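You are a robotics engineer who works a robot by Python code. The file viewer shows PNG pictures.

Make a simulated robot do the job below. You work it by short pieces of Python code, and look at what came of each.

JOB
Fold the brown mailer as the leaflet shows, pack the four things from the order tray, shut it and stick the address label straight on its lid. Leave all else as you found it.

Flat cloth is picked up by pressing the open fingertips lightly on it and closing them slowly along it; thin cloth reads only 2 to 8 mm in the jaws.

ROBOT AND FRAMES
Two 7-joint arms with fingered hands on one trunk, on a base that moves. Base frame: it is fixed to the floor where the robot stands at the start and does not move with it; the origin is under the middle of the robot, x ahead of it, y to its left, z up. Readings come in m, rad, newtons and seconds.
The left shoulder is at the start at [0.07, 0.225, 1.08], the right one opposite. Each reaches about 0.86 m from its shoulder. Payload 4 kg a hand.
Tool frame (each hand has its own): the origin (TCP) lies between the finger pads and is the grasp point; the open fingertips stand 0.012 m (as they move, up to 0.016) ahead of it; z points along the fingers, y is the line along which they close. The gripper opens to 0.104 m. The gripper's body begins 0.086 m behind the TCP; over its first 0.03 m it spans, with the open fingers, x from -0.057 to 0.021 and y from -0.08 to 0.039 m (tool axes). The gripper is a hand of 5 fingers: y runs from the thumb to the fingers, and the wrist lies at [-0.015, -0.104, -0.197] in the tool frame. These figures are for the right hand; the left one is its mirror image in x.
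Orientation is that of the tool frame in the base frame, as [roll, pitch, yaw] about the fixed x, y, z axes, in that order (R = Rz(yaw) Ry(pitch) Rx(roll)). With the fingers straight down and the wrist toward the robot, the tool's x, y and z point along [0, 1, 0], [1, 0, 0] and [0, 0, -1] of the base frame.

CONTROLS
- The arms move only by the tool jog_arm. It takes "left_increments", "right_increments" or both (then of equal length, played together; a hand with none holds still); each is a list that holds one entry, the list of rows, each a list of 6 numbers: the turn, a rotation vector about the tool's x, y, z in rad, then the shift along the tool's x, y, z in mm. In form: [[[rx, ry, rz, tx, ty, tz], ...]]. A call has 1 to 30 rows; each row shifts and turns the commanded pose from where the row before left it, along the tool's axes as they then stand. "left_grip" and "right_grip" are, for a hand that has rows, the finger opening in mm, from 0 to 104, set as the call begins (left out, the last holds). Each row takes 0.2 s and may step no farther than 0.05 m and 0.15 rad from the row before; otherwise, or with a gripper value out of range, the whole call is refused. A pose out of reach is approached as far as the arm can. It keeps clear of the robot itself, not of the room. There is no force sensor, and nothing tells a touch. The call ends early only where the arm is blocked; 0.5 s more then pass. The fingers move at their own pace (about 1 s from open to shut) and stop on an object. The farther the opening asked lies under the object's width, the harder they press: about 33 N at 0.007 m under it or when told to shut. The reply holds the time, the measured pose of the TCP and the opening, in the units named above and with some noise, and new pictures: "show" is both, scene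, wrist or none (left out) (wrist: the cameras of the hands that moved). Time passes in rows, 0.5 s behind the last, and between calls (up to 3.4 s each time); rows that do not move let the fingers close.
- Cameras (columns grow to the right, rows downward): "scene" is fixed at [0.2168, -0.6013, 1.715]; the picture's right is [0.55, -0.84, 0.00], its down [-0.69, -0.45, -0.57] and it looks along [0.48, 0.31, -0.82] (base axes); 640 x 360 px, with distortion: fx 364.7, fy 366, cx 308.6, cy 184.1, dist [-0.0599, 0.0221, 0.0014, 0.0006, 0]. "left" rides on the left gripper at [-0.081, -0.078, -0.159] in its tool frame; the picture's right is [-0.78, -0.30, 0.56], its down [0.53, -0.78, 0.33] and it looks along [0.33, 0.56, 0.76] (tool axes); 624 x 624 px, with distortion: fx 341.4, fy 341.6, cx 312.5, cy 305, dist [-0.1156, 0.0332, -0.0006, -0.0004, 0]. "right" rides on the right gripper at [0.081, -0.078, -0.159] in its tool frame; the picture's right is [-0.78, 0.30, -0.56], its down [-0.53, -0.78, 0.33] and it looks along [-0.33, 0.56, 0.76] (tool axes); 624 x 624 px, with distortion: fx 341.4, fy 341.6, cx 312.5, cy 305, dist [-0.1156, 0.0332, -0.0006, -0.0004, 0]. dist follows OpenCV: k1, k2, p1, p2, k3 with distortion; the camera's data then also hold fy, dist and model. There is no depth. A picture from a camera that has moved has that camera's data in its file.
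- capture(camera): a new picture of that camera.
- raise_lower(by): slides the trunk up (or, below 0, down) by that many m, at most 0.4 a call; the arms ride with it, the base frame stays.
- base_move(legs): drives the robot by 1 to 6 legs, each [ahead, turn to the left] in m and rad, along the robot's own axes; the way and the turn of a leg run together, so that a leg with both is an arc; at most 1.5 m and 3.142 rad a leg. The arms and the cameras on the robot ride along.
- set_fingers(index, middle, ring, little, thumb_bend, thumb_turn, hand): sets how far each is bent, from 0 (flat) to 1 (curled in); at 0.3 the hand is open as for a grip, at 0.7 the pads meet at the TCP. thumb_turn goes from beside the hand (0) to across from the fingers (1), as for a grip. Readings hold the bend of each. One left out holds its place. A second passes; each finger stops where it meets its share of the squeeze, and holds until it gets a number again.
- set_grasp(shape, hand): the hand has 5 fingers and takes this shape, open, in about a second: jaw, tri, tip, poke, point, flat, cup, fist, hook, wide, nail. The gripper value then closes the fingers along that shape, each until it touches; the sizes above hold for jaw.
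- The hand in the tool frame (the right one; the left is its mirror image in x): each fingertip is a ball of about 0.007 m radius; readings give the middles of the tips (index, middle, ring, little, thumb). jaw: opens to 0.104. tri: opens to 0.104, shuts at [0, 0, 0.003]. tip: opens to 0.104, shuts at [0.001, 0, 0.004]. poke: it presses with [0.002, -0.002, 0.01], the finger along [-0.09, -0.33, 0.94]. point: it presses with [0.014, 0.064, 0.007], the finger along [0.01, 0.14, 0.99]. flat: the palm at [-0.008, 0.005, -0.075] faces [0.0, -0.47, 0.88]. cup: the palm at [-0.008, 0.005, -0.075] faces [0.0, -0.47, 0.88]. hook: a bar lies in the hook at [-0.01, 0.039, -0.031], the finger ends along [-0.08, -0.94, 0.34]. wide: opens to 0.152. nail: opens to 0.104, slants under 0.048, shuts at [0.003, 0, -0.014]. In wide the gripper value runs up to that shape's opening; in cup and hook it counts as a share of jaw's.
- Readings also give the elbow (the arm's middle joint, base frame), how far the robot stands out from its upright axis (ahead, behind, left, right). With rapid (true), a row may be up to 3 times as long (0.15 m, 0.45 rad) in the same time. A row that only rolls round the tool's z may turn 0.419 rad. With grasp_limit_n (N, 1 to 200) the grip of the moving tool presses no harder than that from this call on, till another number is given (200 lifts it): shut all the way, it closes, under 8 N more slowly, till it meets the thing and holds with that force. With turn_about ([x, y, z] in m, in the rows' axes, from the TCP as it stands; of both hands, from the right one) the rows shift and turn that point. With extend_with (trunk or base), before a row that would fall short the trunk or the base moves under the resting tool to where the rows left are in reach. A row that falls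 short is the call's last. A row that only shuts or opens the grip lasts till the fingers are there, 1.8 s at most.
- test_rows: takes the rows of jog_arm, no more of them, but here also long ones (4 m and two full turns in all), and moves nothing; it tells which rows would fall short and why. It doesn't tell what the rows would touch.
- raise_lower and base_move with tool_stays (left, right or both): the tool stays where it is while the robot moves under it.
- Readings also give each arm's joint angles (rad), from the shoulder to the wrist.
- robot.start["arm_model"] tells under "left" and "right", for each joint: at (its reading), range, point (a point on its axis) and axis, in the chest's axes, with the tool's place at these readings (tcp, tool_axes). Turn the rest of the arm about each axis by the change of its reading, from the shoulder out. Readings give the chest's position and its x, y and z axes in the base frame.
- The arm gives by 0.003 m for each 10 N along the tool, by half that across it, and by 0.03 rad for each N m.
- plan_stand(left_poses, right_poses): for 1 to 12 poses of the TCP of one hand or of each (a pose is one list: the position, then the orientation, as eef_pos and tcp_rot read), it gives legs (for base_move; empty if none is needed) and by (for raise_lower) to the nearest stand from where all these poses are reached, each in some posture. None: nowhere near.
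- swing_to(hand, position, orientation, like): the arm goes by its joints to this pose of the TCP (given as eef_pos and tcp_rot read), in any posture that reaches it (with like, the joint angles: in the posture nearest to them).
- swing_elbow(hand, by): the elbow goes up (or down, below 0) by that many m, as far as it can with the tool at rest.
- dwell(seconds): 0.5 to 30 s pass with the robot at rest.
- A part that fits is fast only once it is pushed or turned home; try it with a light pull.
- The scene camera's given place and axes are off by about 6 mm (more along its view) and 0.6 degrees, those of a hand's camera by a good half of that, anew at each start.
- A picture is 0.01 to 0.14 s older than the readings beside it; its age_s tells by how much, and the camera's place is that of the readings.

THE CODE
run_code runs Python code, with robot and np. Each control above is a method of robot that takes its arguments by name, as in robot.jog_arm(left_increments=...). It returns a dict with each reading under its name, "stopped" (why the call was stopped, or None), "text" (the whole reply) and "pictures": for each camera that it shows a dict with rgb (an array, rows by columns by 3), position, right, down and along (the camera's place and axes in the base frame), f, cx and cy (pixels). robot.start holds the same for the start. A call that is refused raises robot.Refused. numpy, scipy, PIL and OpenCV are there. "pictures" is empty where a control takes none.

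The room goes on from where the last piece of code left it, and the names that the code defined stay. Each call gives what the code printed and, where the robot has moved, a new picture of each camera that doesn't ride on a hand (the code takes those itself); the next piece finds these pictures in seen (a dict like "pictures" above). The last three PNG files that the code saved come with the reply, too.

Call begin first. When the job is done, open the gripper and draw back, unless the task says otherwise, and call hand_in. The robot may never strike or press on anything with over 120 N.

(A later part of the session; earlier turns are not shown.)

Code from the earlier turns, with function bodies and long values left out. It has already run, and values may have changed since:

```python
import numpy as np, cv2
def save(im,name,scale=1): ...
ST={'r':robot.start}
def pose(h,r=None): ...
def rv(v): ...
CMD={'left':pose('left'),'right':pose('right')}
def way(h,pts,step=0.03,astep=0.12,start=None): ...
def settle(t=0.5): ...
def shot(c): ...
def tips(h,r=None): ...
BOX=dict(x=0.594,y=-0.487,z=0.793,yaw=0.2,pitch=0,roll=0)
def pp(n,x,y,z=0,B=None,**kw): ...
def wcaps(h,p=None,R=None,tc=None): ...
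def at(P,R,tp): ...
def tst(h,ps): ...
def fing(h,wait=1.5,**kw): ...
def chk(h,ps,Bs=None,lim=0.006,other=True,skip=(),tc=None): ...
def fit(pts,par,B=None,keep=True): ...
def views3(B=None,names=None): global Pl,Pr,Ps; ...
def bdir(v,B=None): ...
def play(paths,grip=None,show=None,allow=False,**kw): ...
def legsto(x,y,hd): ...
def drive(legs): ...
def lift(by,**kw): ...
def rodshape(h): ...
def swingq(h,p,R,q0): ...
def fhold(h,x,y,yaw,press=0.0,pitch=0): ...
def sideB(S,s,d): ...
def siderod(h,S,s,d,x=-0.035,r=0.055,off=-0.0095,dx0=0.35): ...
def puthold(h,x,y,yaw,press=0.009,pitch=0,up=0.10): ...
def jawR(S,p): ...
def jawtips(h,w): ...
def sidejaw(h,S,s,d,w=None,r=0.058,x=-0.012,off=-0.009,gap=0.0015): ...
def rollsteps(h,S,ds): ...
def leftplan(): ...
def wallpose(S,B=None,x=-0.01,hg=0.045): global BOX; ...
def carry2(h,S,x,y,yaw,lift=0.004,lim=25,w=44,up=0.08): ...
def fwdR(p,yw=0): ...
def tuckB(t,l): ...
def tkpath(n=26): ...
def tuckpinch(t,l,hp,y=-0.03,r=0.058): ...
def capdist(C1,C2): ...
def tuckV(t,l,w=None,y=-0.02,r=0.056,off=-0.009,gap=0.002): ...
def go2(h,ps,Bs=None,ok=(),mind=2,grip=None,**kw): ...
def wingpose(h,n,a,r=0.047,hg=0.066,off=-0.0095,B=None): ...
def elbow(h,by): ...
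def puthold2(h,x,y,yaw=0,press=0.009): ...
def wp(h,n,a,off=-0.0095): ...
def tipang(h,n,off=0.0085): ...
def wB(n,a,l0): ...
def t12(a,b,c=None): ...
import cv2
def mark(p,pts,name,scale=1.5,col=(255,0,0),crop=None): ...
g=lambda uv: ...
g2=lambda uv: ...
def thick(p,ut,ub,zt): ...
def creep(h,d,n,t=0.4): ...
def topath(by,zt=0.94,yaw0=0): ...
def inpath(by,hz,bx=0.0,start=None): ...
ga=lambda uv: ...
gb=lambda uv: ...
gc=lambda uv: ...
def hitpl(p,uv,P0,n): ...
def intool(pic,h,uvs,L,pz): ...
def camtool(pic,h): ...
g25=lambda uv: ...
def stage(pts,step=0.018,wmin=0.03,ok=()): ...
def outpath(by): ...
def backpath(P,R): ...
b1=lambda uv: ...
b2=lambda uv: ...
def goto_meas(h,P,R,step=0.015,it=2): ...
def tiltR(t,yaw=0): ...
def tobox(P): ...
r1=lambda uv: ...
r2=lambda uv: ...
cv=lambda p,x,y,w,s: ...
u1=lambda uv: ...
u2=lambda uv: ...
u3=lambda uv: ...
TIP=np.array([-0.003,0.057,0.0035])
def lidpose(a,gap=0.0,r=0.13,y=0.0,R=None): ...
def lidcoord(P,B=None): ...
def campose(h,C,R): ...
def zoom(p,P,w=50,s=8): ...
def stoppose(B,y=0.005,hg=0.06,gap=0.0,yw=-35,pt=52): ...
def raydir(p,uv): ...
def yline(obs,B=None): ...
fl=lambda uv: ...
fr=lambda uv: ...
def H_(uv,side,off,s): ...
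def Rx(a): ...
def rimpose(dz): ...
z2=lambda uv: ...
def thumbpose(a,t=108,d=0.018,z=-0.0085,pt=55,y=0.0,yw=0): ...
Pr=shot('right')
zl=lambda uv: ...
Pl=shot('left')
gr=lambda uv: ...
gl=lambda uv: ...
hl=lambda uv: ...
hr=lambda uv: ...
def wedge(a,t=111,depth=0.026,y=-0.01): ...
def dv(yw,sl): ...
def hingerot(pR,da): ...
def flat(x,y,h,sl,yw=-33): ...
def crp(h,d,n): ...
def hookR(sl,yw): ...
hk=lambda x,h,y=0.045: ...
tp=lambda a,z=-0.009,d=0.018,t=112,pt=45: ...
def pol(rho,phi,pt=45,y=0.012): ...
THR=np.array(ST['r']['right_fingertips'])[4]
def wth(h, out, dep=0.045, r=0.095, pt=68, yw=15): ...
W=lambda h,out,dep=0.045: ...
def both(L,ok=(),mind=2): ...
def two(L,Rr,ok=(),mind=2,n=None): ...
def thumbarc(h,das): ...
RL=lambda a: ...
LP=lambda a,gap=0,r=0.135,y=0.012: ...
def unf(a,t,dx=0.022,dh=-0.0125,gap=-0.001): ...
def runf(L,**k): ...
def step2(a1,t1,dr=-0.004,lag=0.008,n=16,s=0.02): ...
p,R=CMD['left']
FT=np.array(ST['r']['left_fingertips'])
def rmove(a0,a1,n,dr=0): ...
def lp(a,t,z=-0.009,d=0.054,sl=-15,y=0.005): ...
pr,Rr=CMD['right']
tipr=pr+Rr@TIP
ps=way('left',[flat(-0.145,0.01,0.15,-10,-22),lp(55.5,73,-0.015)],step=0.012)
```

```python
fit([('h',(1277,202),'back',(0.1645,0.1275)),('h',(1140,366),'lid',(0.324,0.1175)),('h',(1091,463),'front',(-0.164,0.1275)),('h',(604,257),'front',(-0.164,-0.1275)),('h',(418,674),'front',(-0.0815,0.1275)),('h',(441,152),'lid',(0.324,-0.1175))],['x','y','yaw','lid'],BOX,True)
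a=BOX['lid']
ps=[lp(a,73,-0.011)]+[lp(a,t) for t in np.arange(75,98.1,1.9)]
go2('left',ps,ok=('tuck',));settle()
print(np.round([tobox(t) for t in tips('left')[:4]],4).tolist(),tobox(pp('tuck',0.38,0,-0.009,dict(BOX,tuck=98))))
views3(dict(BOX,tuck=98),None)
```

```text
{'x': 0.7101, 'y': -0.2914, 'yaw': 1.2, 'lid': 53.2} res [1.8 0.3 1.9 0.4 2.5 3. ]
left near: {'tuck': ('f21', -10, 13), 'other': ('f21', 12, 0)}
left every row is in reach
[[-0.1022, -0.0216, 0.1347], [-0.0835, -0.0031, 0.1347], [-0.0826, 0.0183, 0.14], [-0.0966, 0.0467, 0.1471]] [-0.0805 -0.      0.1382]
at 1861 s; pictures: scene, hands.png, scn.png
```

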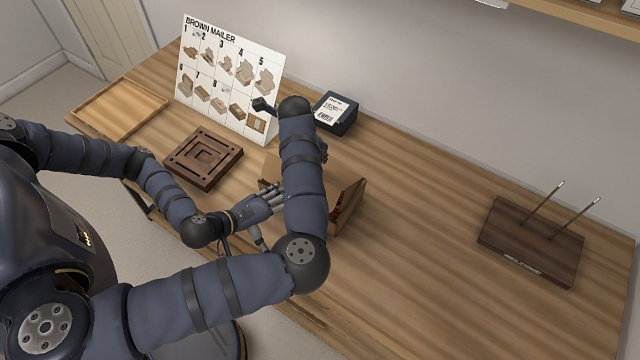

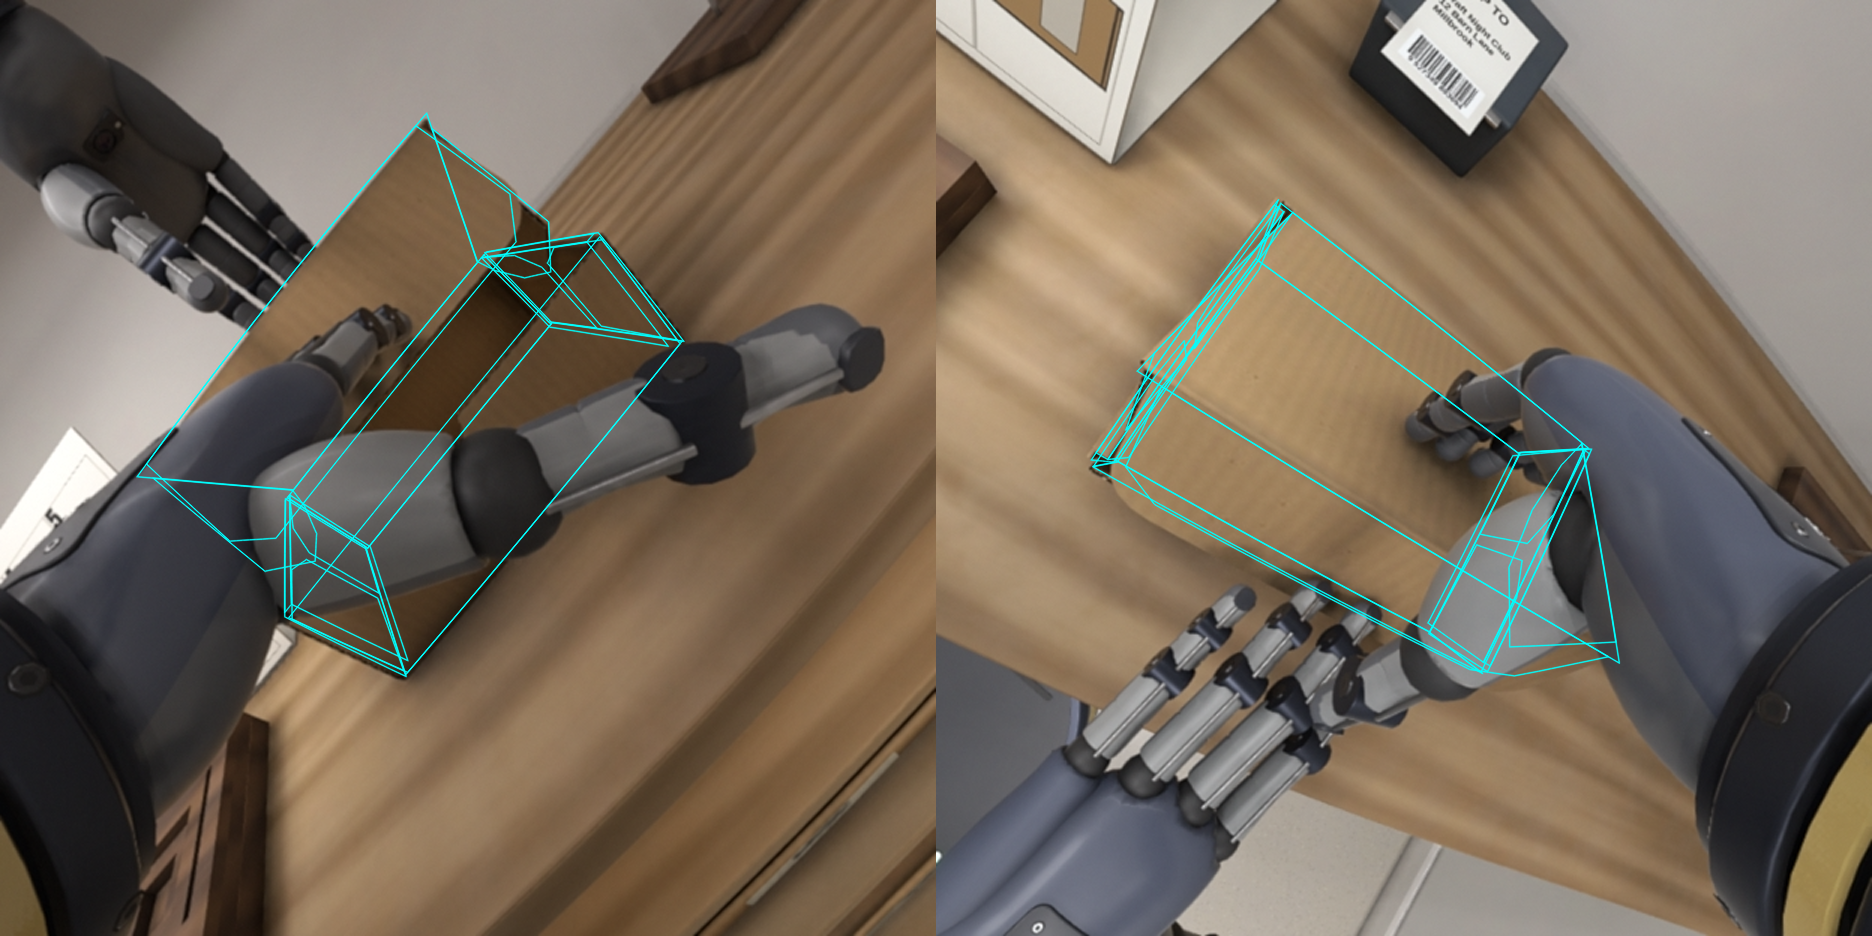

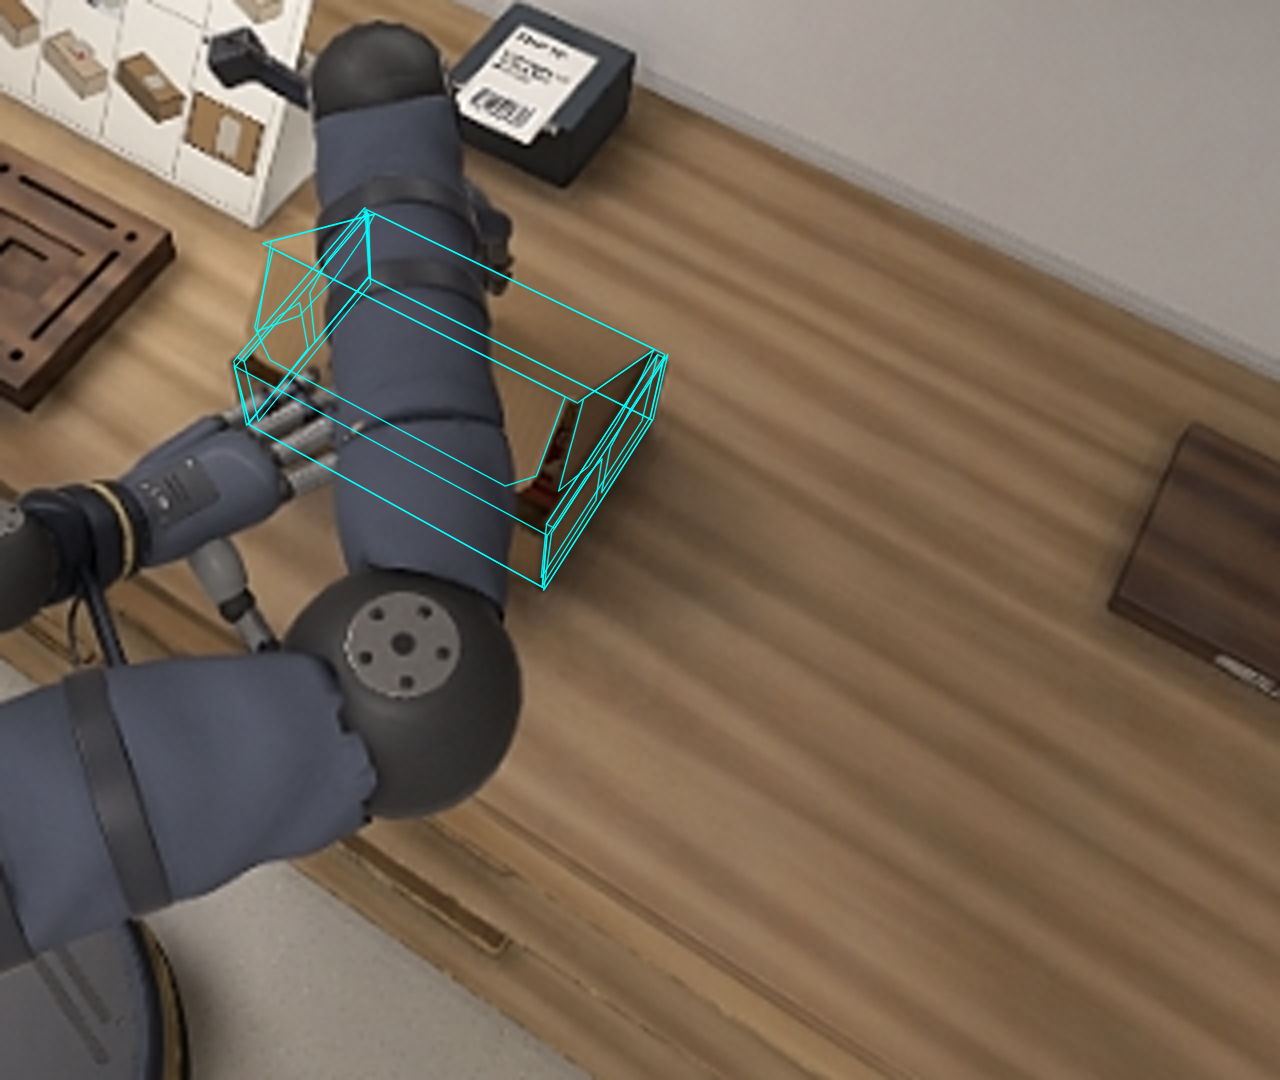

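```python
def closeto(a1,t1,n):
    a0,t0=BOX['lid'],BOX['tuck'];pl,Rl=CMD['left']
    T=lambda a,t:pp('tuck',0.326+0.054,0,-0.009,dict(BOX,lid=a,tuck=t))
    P={'left':[(pl+T(a0+(a1-a0)*k/n,t0+(t1-t0)*k/n)-T(a0,t0),Rl) for k in range(1,n+1)],'right':rmove(a0,a1,n)}
    for h in P: chk(h,P[h],[dict(BOX,lid=a0+(a1-a0)*k/n,tuck=t0+(t1-t0)*k/n) for k in range(1,n+1)],lim=0.008,other=False);assert tst(h,P[h])
    play(P);settle();BOX.update(lid=a1,tuck=t1)
    print(np.round([tobox(t) for t in tips('left')[:4]],4).tolist(),tobox(pp('tuck',0.4035,0,0,BOX)))
    views3(BOX,None)
    a=cv2.resize(Pl['rgb'][60:400,150:490],None,fx=3,fy=3,interpolation=cv2.INTER_CUBIC);b=cv2.resize(Pr['rgb'][180:520,60:400],None,fx=3,fy=3,interpolation=cv2.INTER_CUBIC)
    save(np.clip(255*(np.hstack([a,b])/255.)**0.75,0,255).astype(np.uint8),'b.png')
BOX['tuck']=97
closeto(60,102,10)
```

```text
left near: {'tuck': ('f12', -1, 0)}
left every row is in reach
right near: {'lid': ('f02', 1, 0)}
right every row is in reach
[[-0.1034, -0.0219, 0.1101], [-0.085, -0.0092, 0.1151], [-0.0839, 0.019, 0.1148], [-0.099, 0.0479, 0.1206]] [-0.0815 -0.      0.0915]
at 1864 s; pictures: scene, hands.png, scn.png
```

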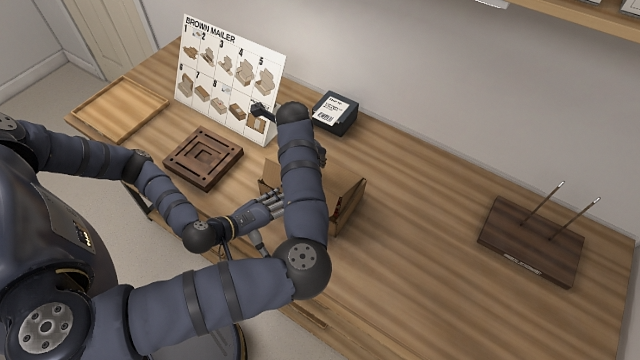

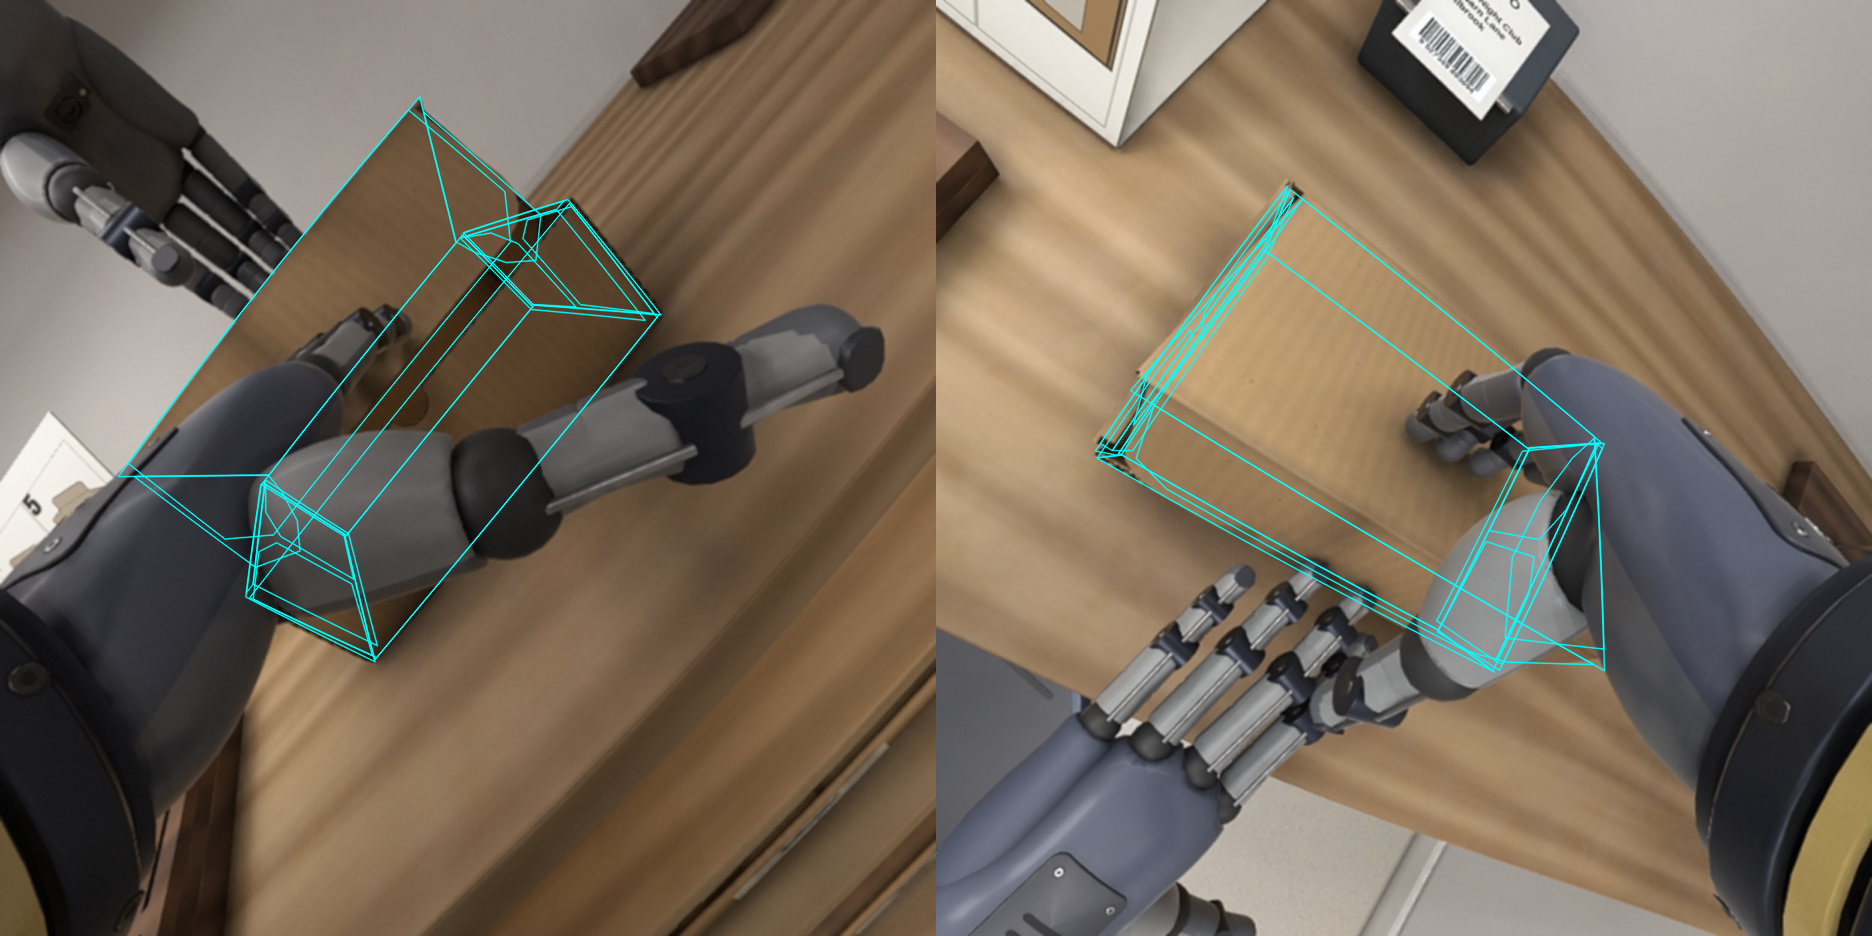

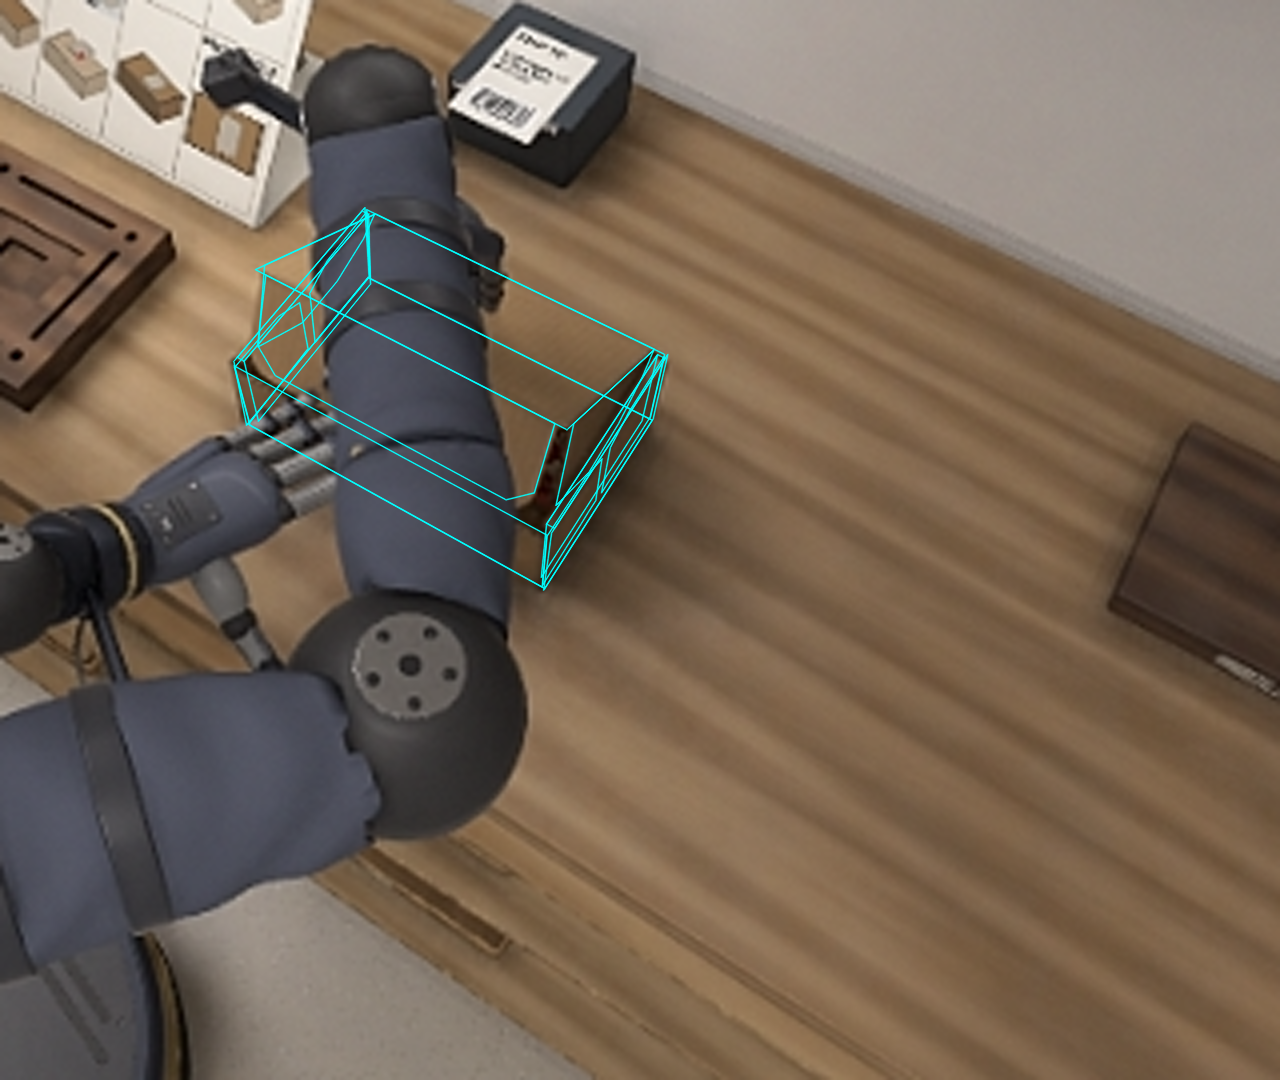

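```python
a=cv2.resize(Pl['rgb'][40:340,220:470],None,fx=4,fy=4,interpolation=cv2.INTER_CUBIC);b=cv2.resize(Pr['rgb'][220:420,80:280],None,fx=6,fy=6,interpolation=cv2.INTER_CUBIC)
save(np.clip(255*(a/255.)**0.7,0,255).astype(np.uint8),'za.png');save(b,'zb.png')
```

```text
at 1864 s; pictures: za.png, zb.png
```

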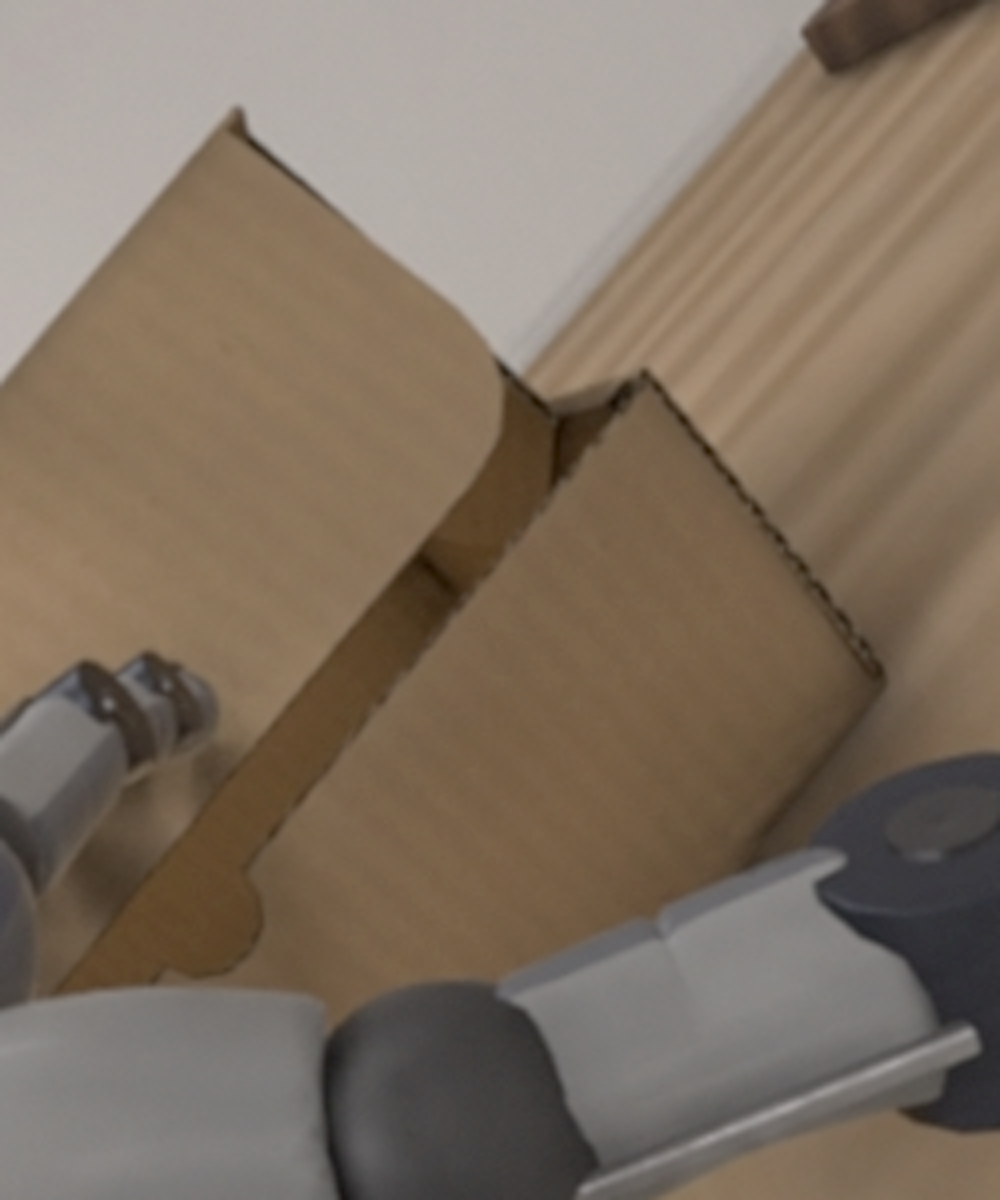

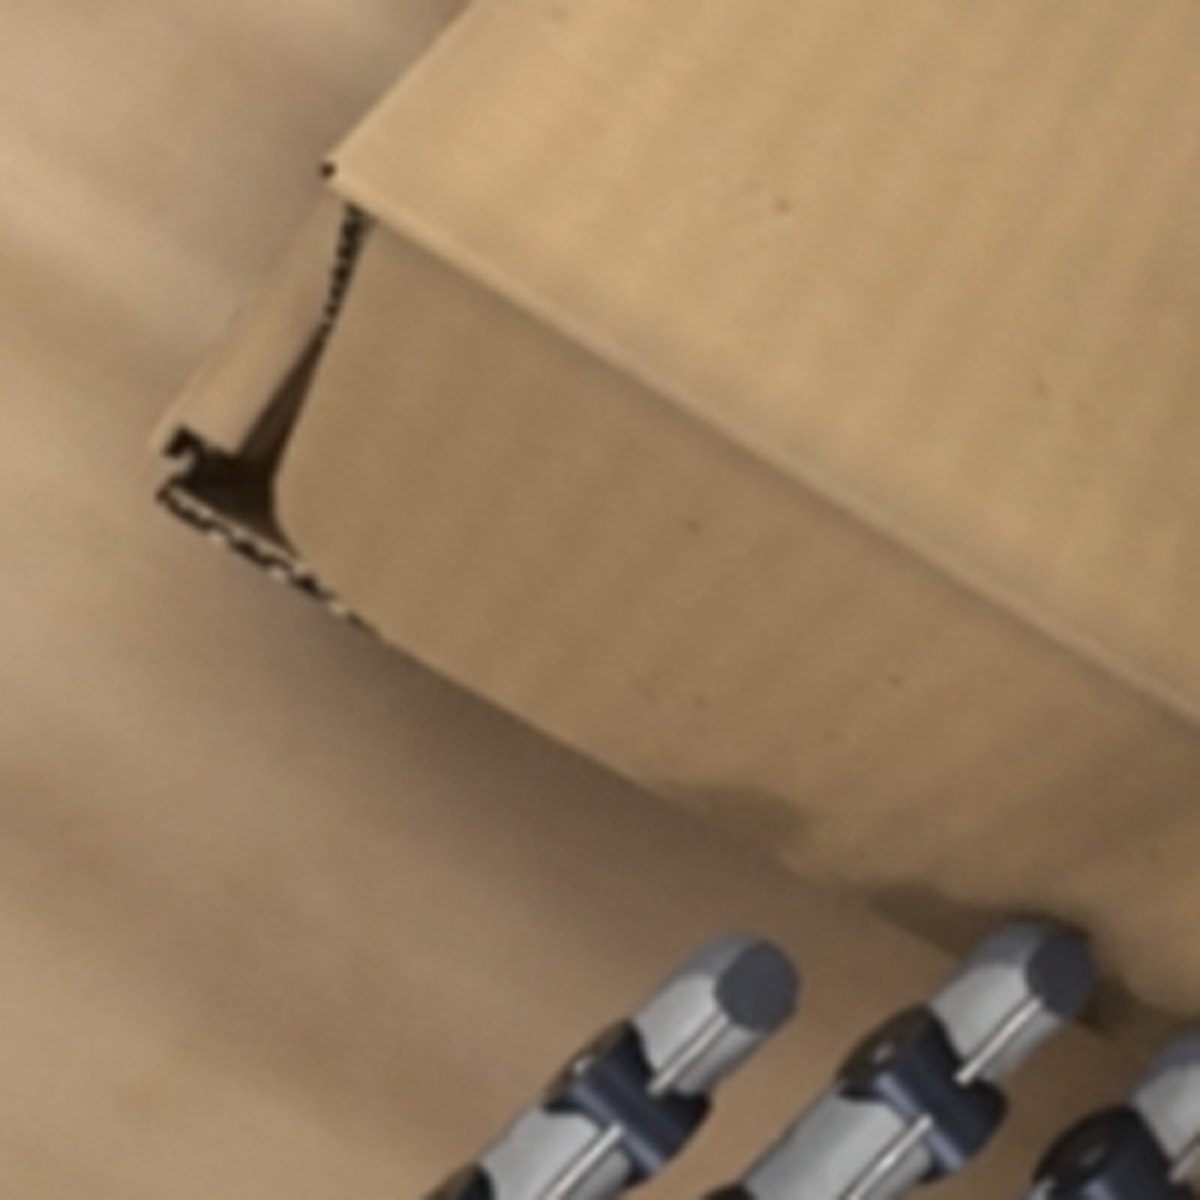

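```python
BOX.update(x=BOX['x']+0.002,lid=59,tuck=99.5)
def zz():
    a=cv2.resize(Pl['rgb'][30:330,210:460],None,fx=4,fy=4,interpolation=cv2.INTER_CUBIC);b=cv2.resize(Pr['rgb'][220:420,80:280],None,fx=6,fy=6,interpolation=cv2.INTER_CUBIC)
    save(np.hstack([np.clip(255*(a/255.)**0.7,0,255).astype(np.uint8),b]),'zz.png')
def closeto(a1,t1,n,v=False):
    global Pl,Pr
    a0,t0=BOX['lid'],BOX['tuck'];pl,Rl=CMD['left']
    T=lambda a,t:pp('tuck',0.326+0.054,0,-0.009,dict(BOX,lid=a,tuck=t))
    P={'left':[(pl+T(a0+(a1-a0)*k/n,t0+(t1-t0)*k/n)-T(a0,t0),Rl) for k in range(1,n+1)],'right':rmove(a0,a1,n)}
    for h in P: chk(h,P[h],[dict(BOX,lid=a0+(a1-a0)*k/n,tuck=t0+(t1-t0)*k/n) for k in range(1,n+1)],lim=0.008,other=False);assert tst(h,P[h])
    play(P);settle();BOX.update(lid=a1,tuck=t1)
    print(np.round([tobox(t) for t in tips('left')[:4]],4).tolist(),tobox(pp('tuck',0.4035,0,0,BOX)))
    Pl=shot('left');Pr=shot('right');zz()
closeto(61.3,103.5,6)
```

```text
left near: {'tuck': ('f22', 0, 0)}
left every row is in reach
right near: {'lid': ('f12', -2, 0)}
right every row is in reach
[[-0.1049, -0.0213, 0.1035], [-0.0852, -0.0041, 0.1019], [-0.0854, 0.0188, 0.1078], [-0.0989, 0.0468, 0.1147]] [-0.0797 -0.      0.0872]
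at 1866 s; pictures: scene
```

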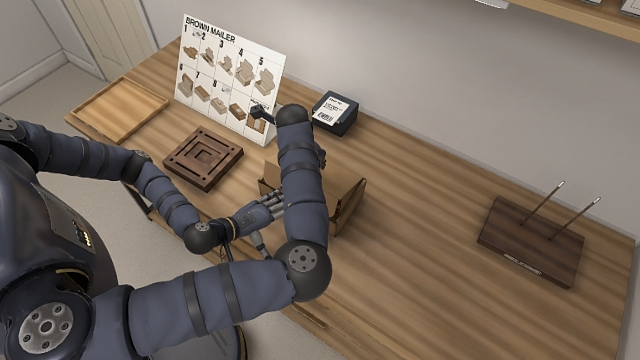

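```python
def zz():
    a=cv2.resize(Pl['rgb'][30:330,210:460],None,fx=3,fy=3,interpolation=cv2.INTER_CUBIC);b=cv2.resize(Pr['rgb'][220:400,80:280],None,fx=5,fy=5,interpolation=cv2.INTER_CUBIC)
    save(np.hstack([np.clip(255*(a/255.)**0.7,0,255).astype(np.uint8),b]),'zz.png')
zz()
```

```text
at 1866 s; pictures: zz.png
```

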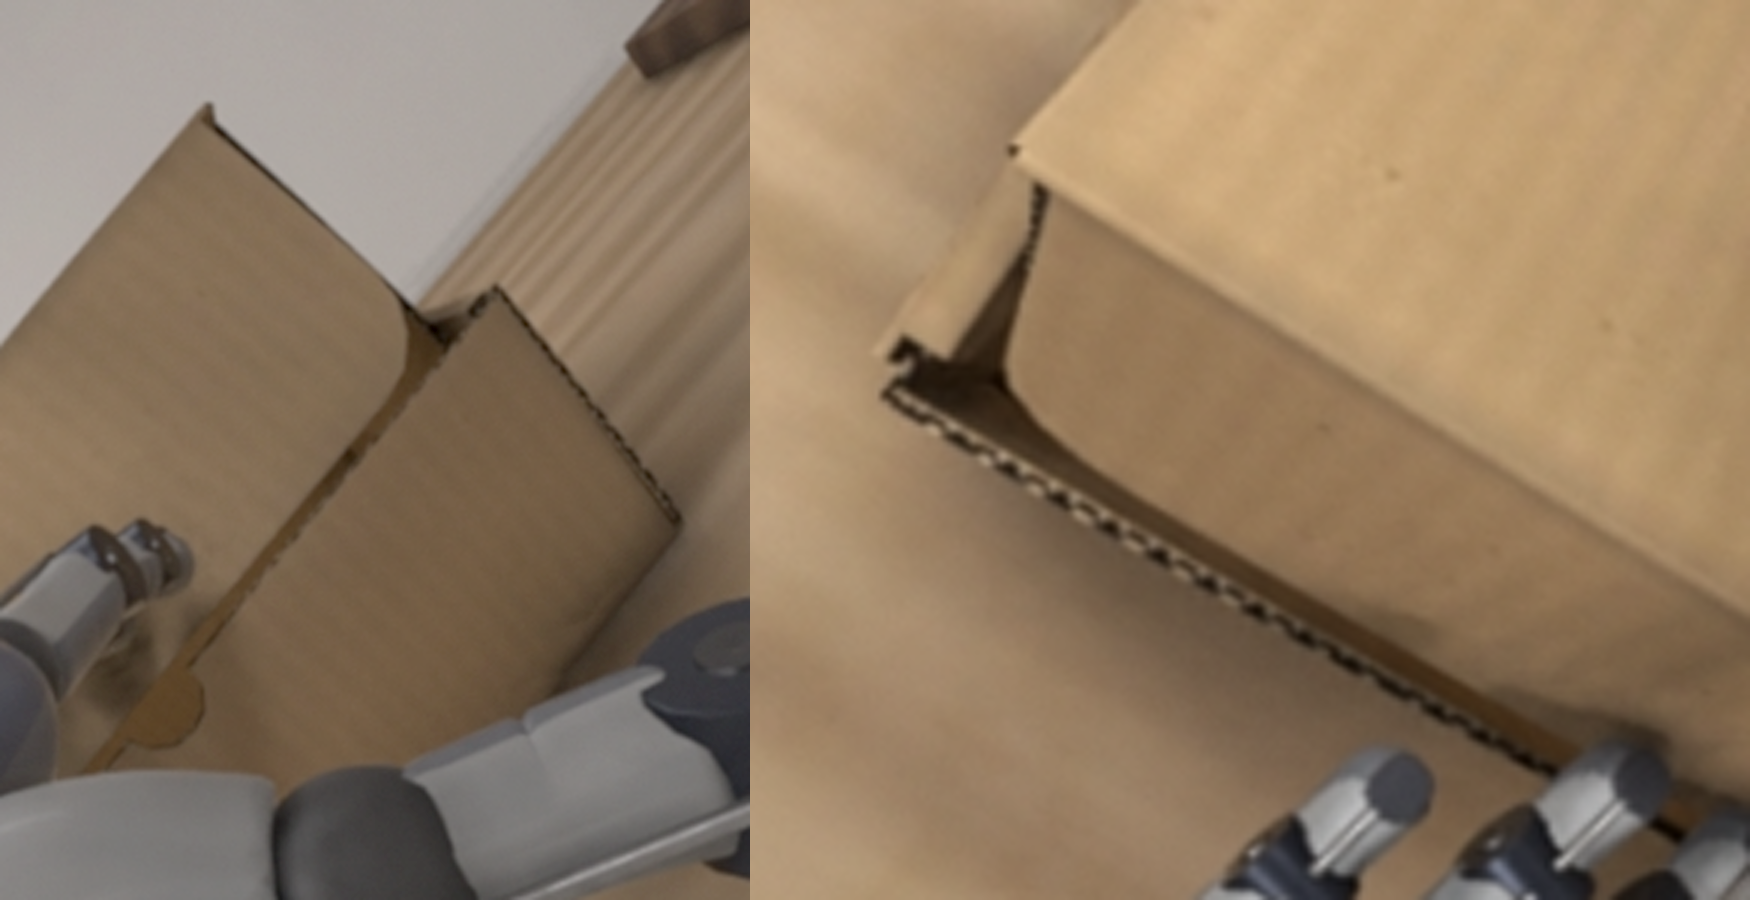

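```python
closeto(64.6,102.3,6)
p,R=CMD['left']
P={'left':[(p+bdir([-0.0015*k,0,0.0003*k]),R) for k in range(1,7)],'right':rmove(64.6,67,6)}
play(P);settle();BOX['lid']=67
ps=way('left',[(p+bdir([-0.04,0.01,0.012]),R)],step=0.01);go2('left',ps,ok=('tuck','front'));settle()
views3(BOX,None);zz()
```

```text
left near: {'tuck': ('f12', -2, 0), 'front': ('f12', 2, 5)}
left every row is in reach
right near: {'lid': ('f02', -1, 0)}
right every row is in reach
[[-0.1067, -0.0232, 0.0942], [-0.0883, -0.0087, 0.0913], [-0.0873, 0.0169, 0.0985], [-0.1006, 0.0456, 0.1066]] [-0.0813 -0.      0.0782]
left at [ 0.5314 -0.269   0.8274] err mm [-2.7  1.4 -1.2] deg [-0.2  0.   0.3] w 0.1511
left near: {}
left every row is in reach
at 1874 s; pictures: scene, hands.png, scn.png, zz.png
```

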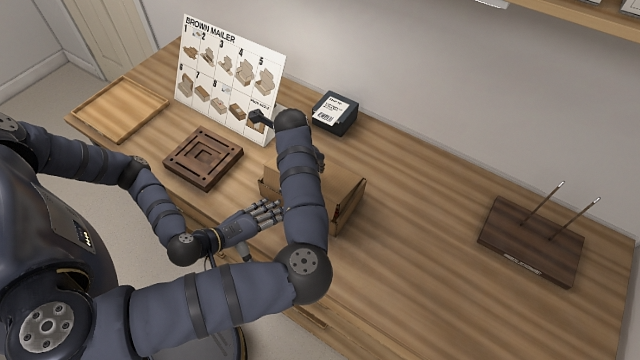

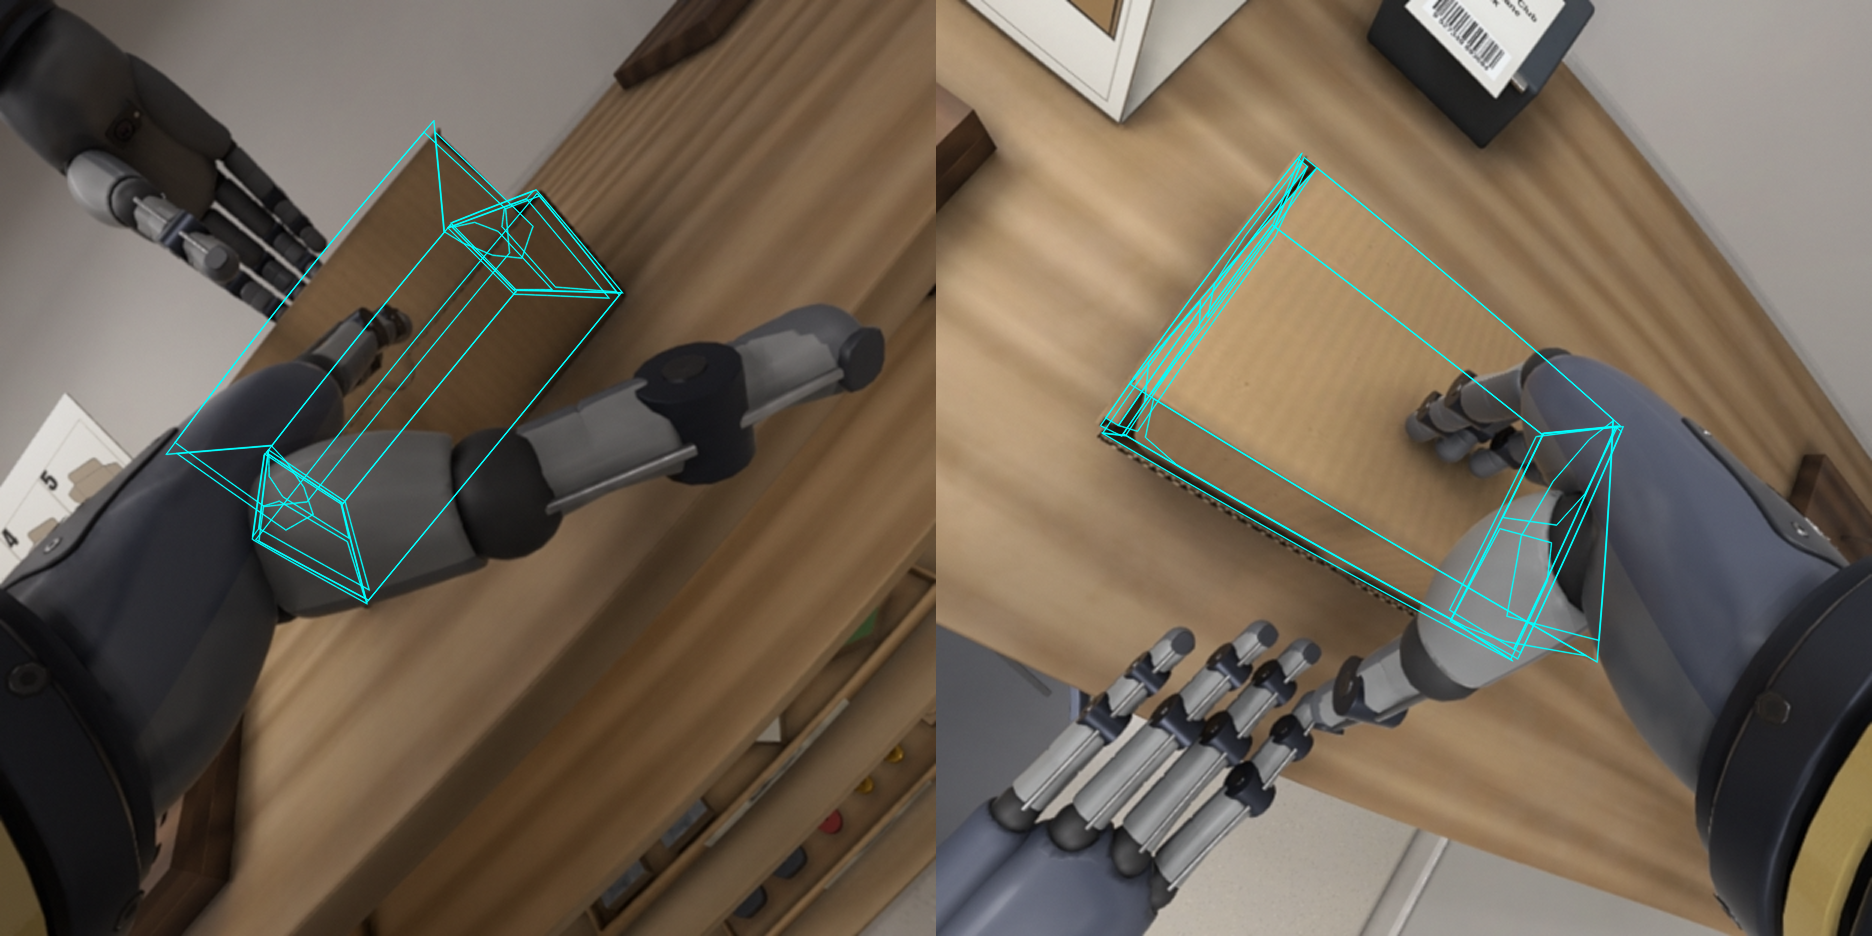

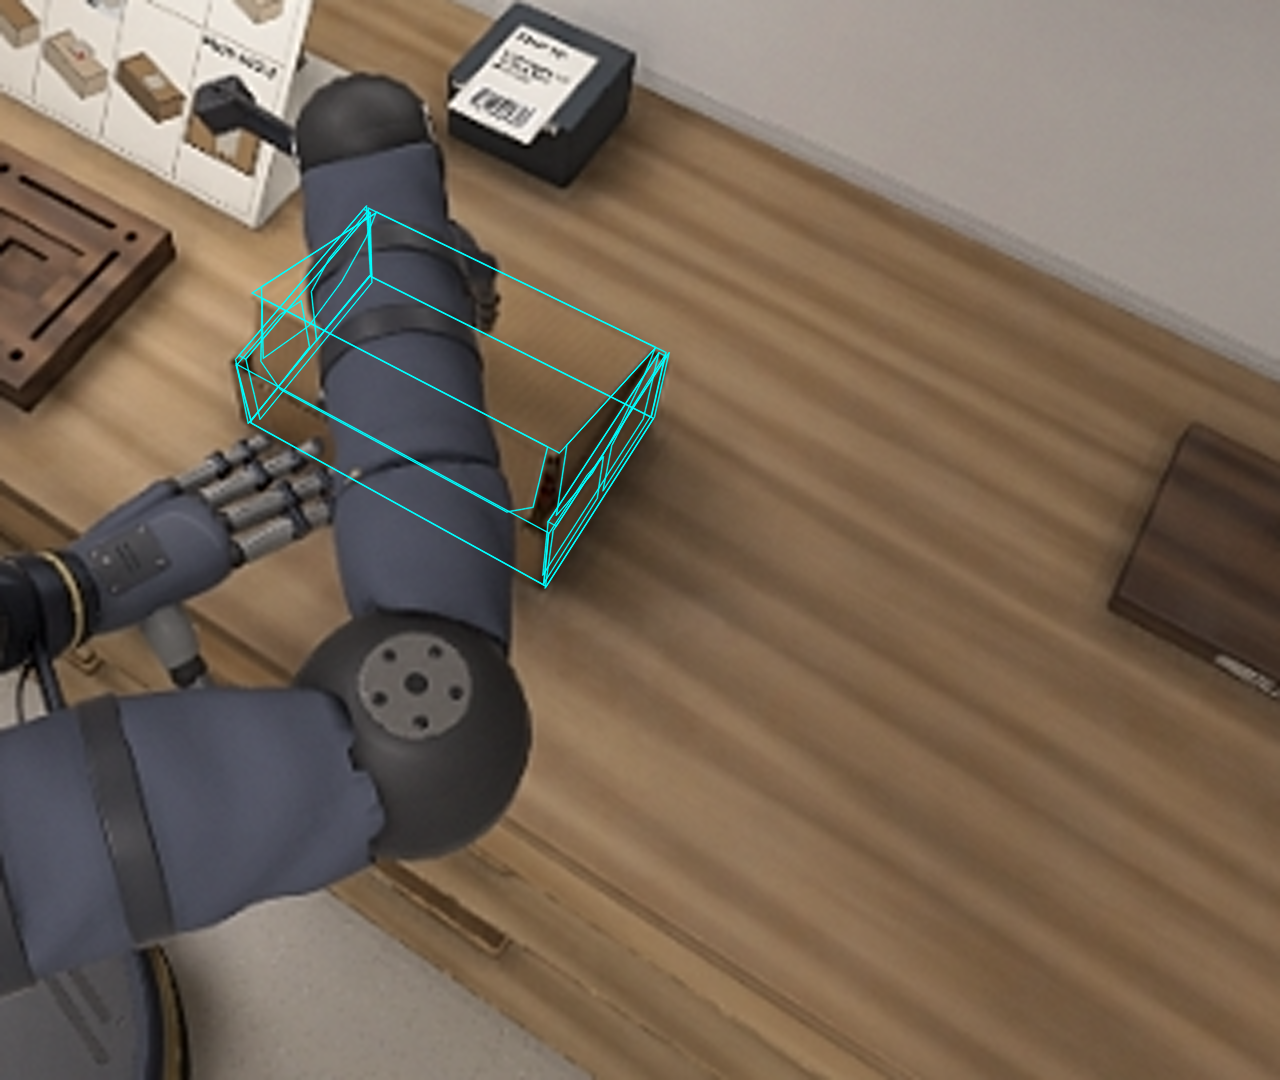

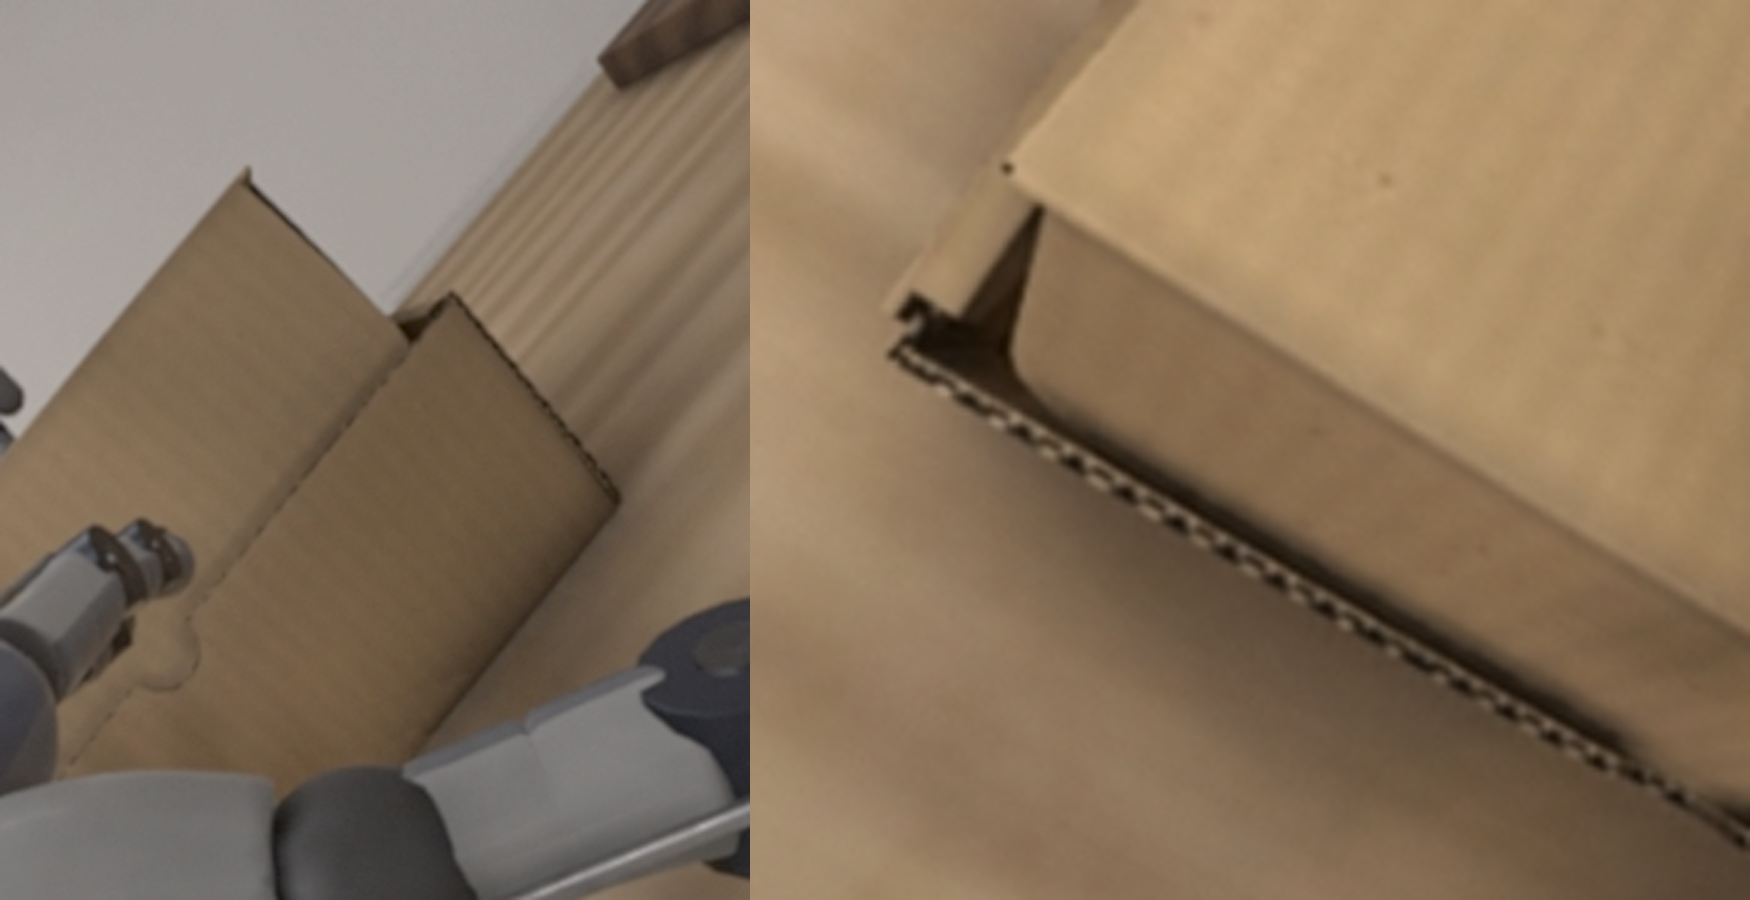

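```python
BOX.update(x=BOX['x']-0.001,lid=67.3,tuck=101)
def rmove2(a0,a1,n,dpt=0,dr=0):
    ps=rmove(a0,a1,n,dr)
    return [at(p+R@TIP,rv(bdir([0,1,0])*np.radians(-dpt*(k+1)/n))@R,TIP) for k,(p,R) in enumerate(ps)]
ps=rmove2(67.3,82,14,dpt=10)
go2('right',ps,Bs=[dict(BOX,lid=a,tuck=97) for a in np.linspace(68.3,82,14)],ok=('lid',));settle()
BOX.update(lid=82,tuck=96)
print([lidcoord(t) for t in tips('right')])
views3(BOX,None)
```

```text
right near: {'lid': ('f12', 0, 0), 'other': ('t2', -4, 13)}
right every row is in reach
Traceback (most recent call last):
  File "code321", line 6, in <module>
    go2('right',ps,Bs=[dict(BOX,lid=a,tuck=97) for a in np.linspace(68.3,82,14)],ok=('lid',));settle()
    ~~~^^^^^^^^^^^^^^^^^^^^^^^^^^^^^^^^^^^^^^^^^^^^^^^^^^^^^^^^^^^^^^^^^^^^^^^^^^^^^^^^^^^^^^
  File "code139", line 6, in go2
    if bad: raise RuntimeError('would touch %s'%bad)
            ^^^^^^^^^^^^^^^^^^^^^^^^^^^^^^^^^^^^^^^^
RuntimeError: would touch {'other': ('t2', -4, 13)}
at 1876 s; pictures: scene
```

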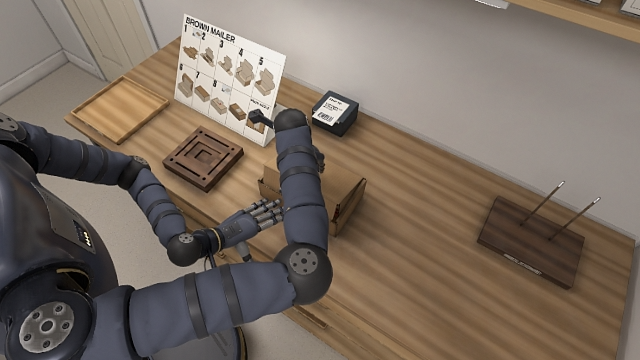

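```python
BOX.update(lid=67.3,tuck=101,front=86.8)
ps=way('left',[flat(-0.12,0.02,0.075,-15,-22),flat(-0.097,0.02,0.06,-15,-22)],step=0.012)
go2('left',ps,mind=1);settle()
print(np.round([tobox(t) for t in tips('left')],4).tolist())
ps=rmove2(67.3,82,14,dpt=8)
go2('right',ps,Bs=[dict(BOX,lid=a,tuck=97) for a in np.linspace(68.3,82,14)],ok=('lid',));settle()
BOX.update(lid=82,tuck=96)
print([lidcoord(t) for t in tips('right')])
views3(BOX,None)
```

```text
left near: {'front': ('f22', 3, 6), 'tuck': ('f22', 9, 6)}
left every row is in reach
[[-0.1174, -0.0061, 0.0551], [-0.0978, 0.0091, 0.0609], [-0.096, 0.0325, 0.0639], [-0.1124, 0.063, 0.0653], [-0.2791, -0.0364, 0.0318]]
right near: {'lid': ('f12', 0, 0)}
right every row is in reach
[array([ 0.1095,  0.0192, -0.0085]), array([ 0.1086,  0.0023, -0.0077]), array([ 0.1089, -0.0152, -0.0111]), array([ 0.1078, -0.03  , -0.0298]), array([ 0.2226,  0.0141, -0.0199])]
at 1886 s; pictures: scene, hands.png, scn.png
```

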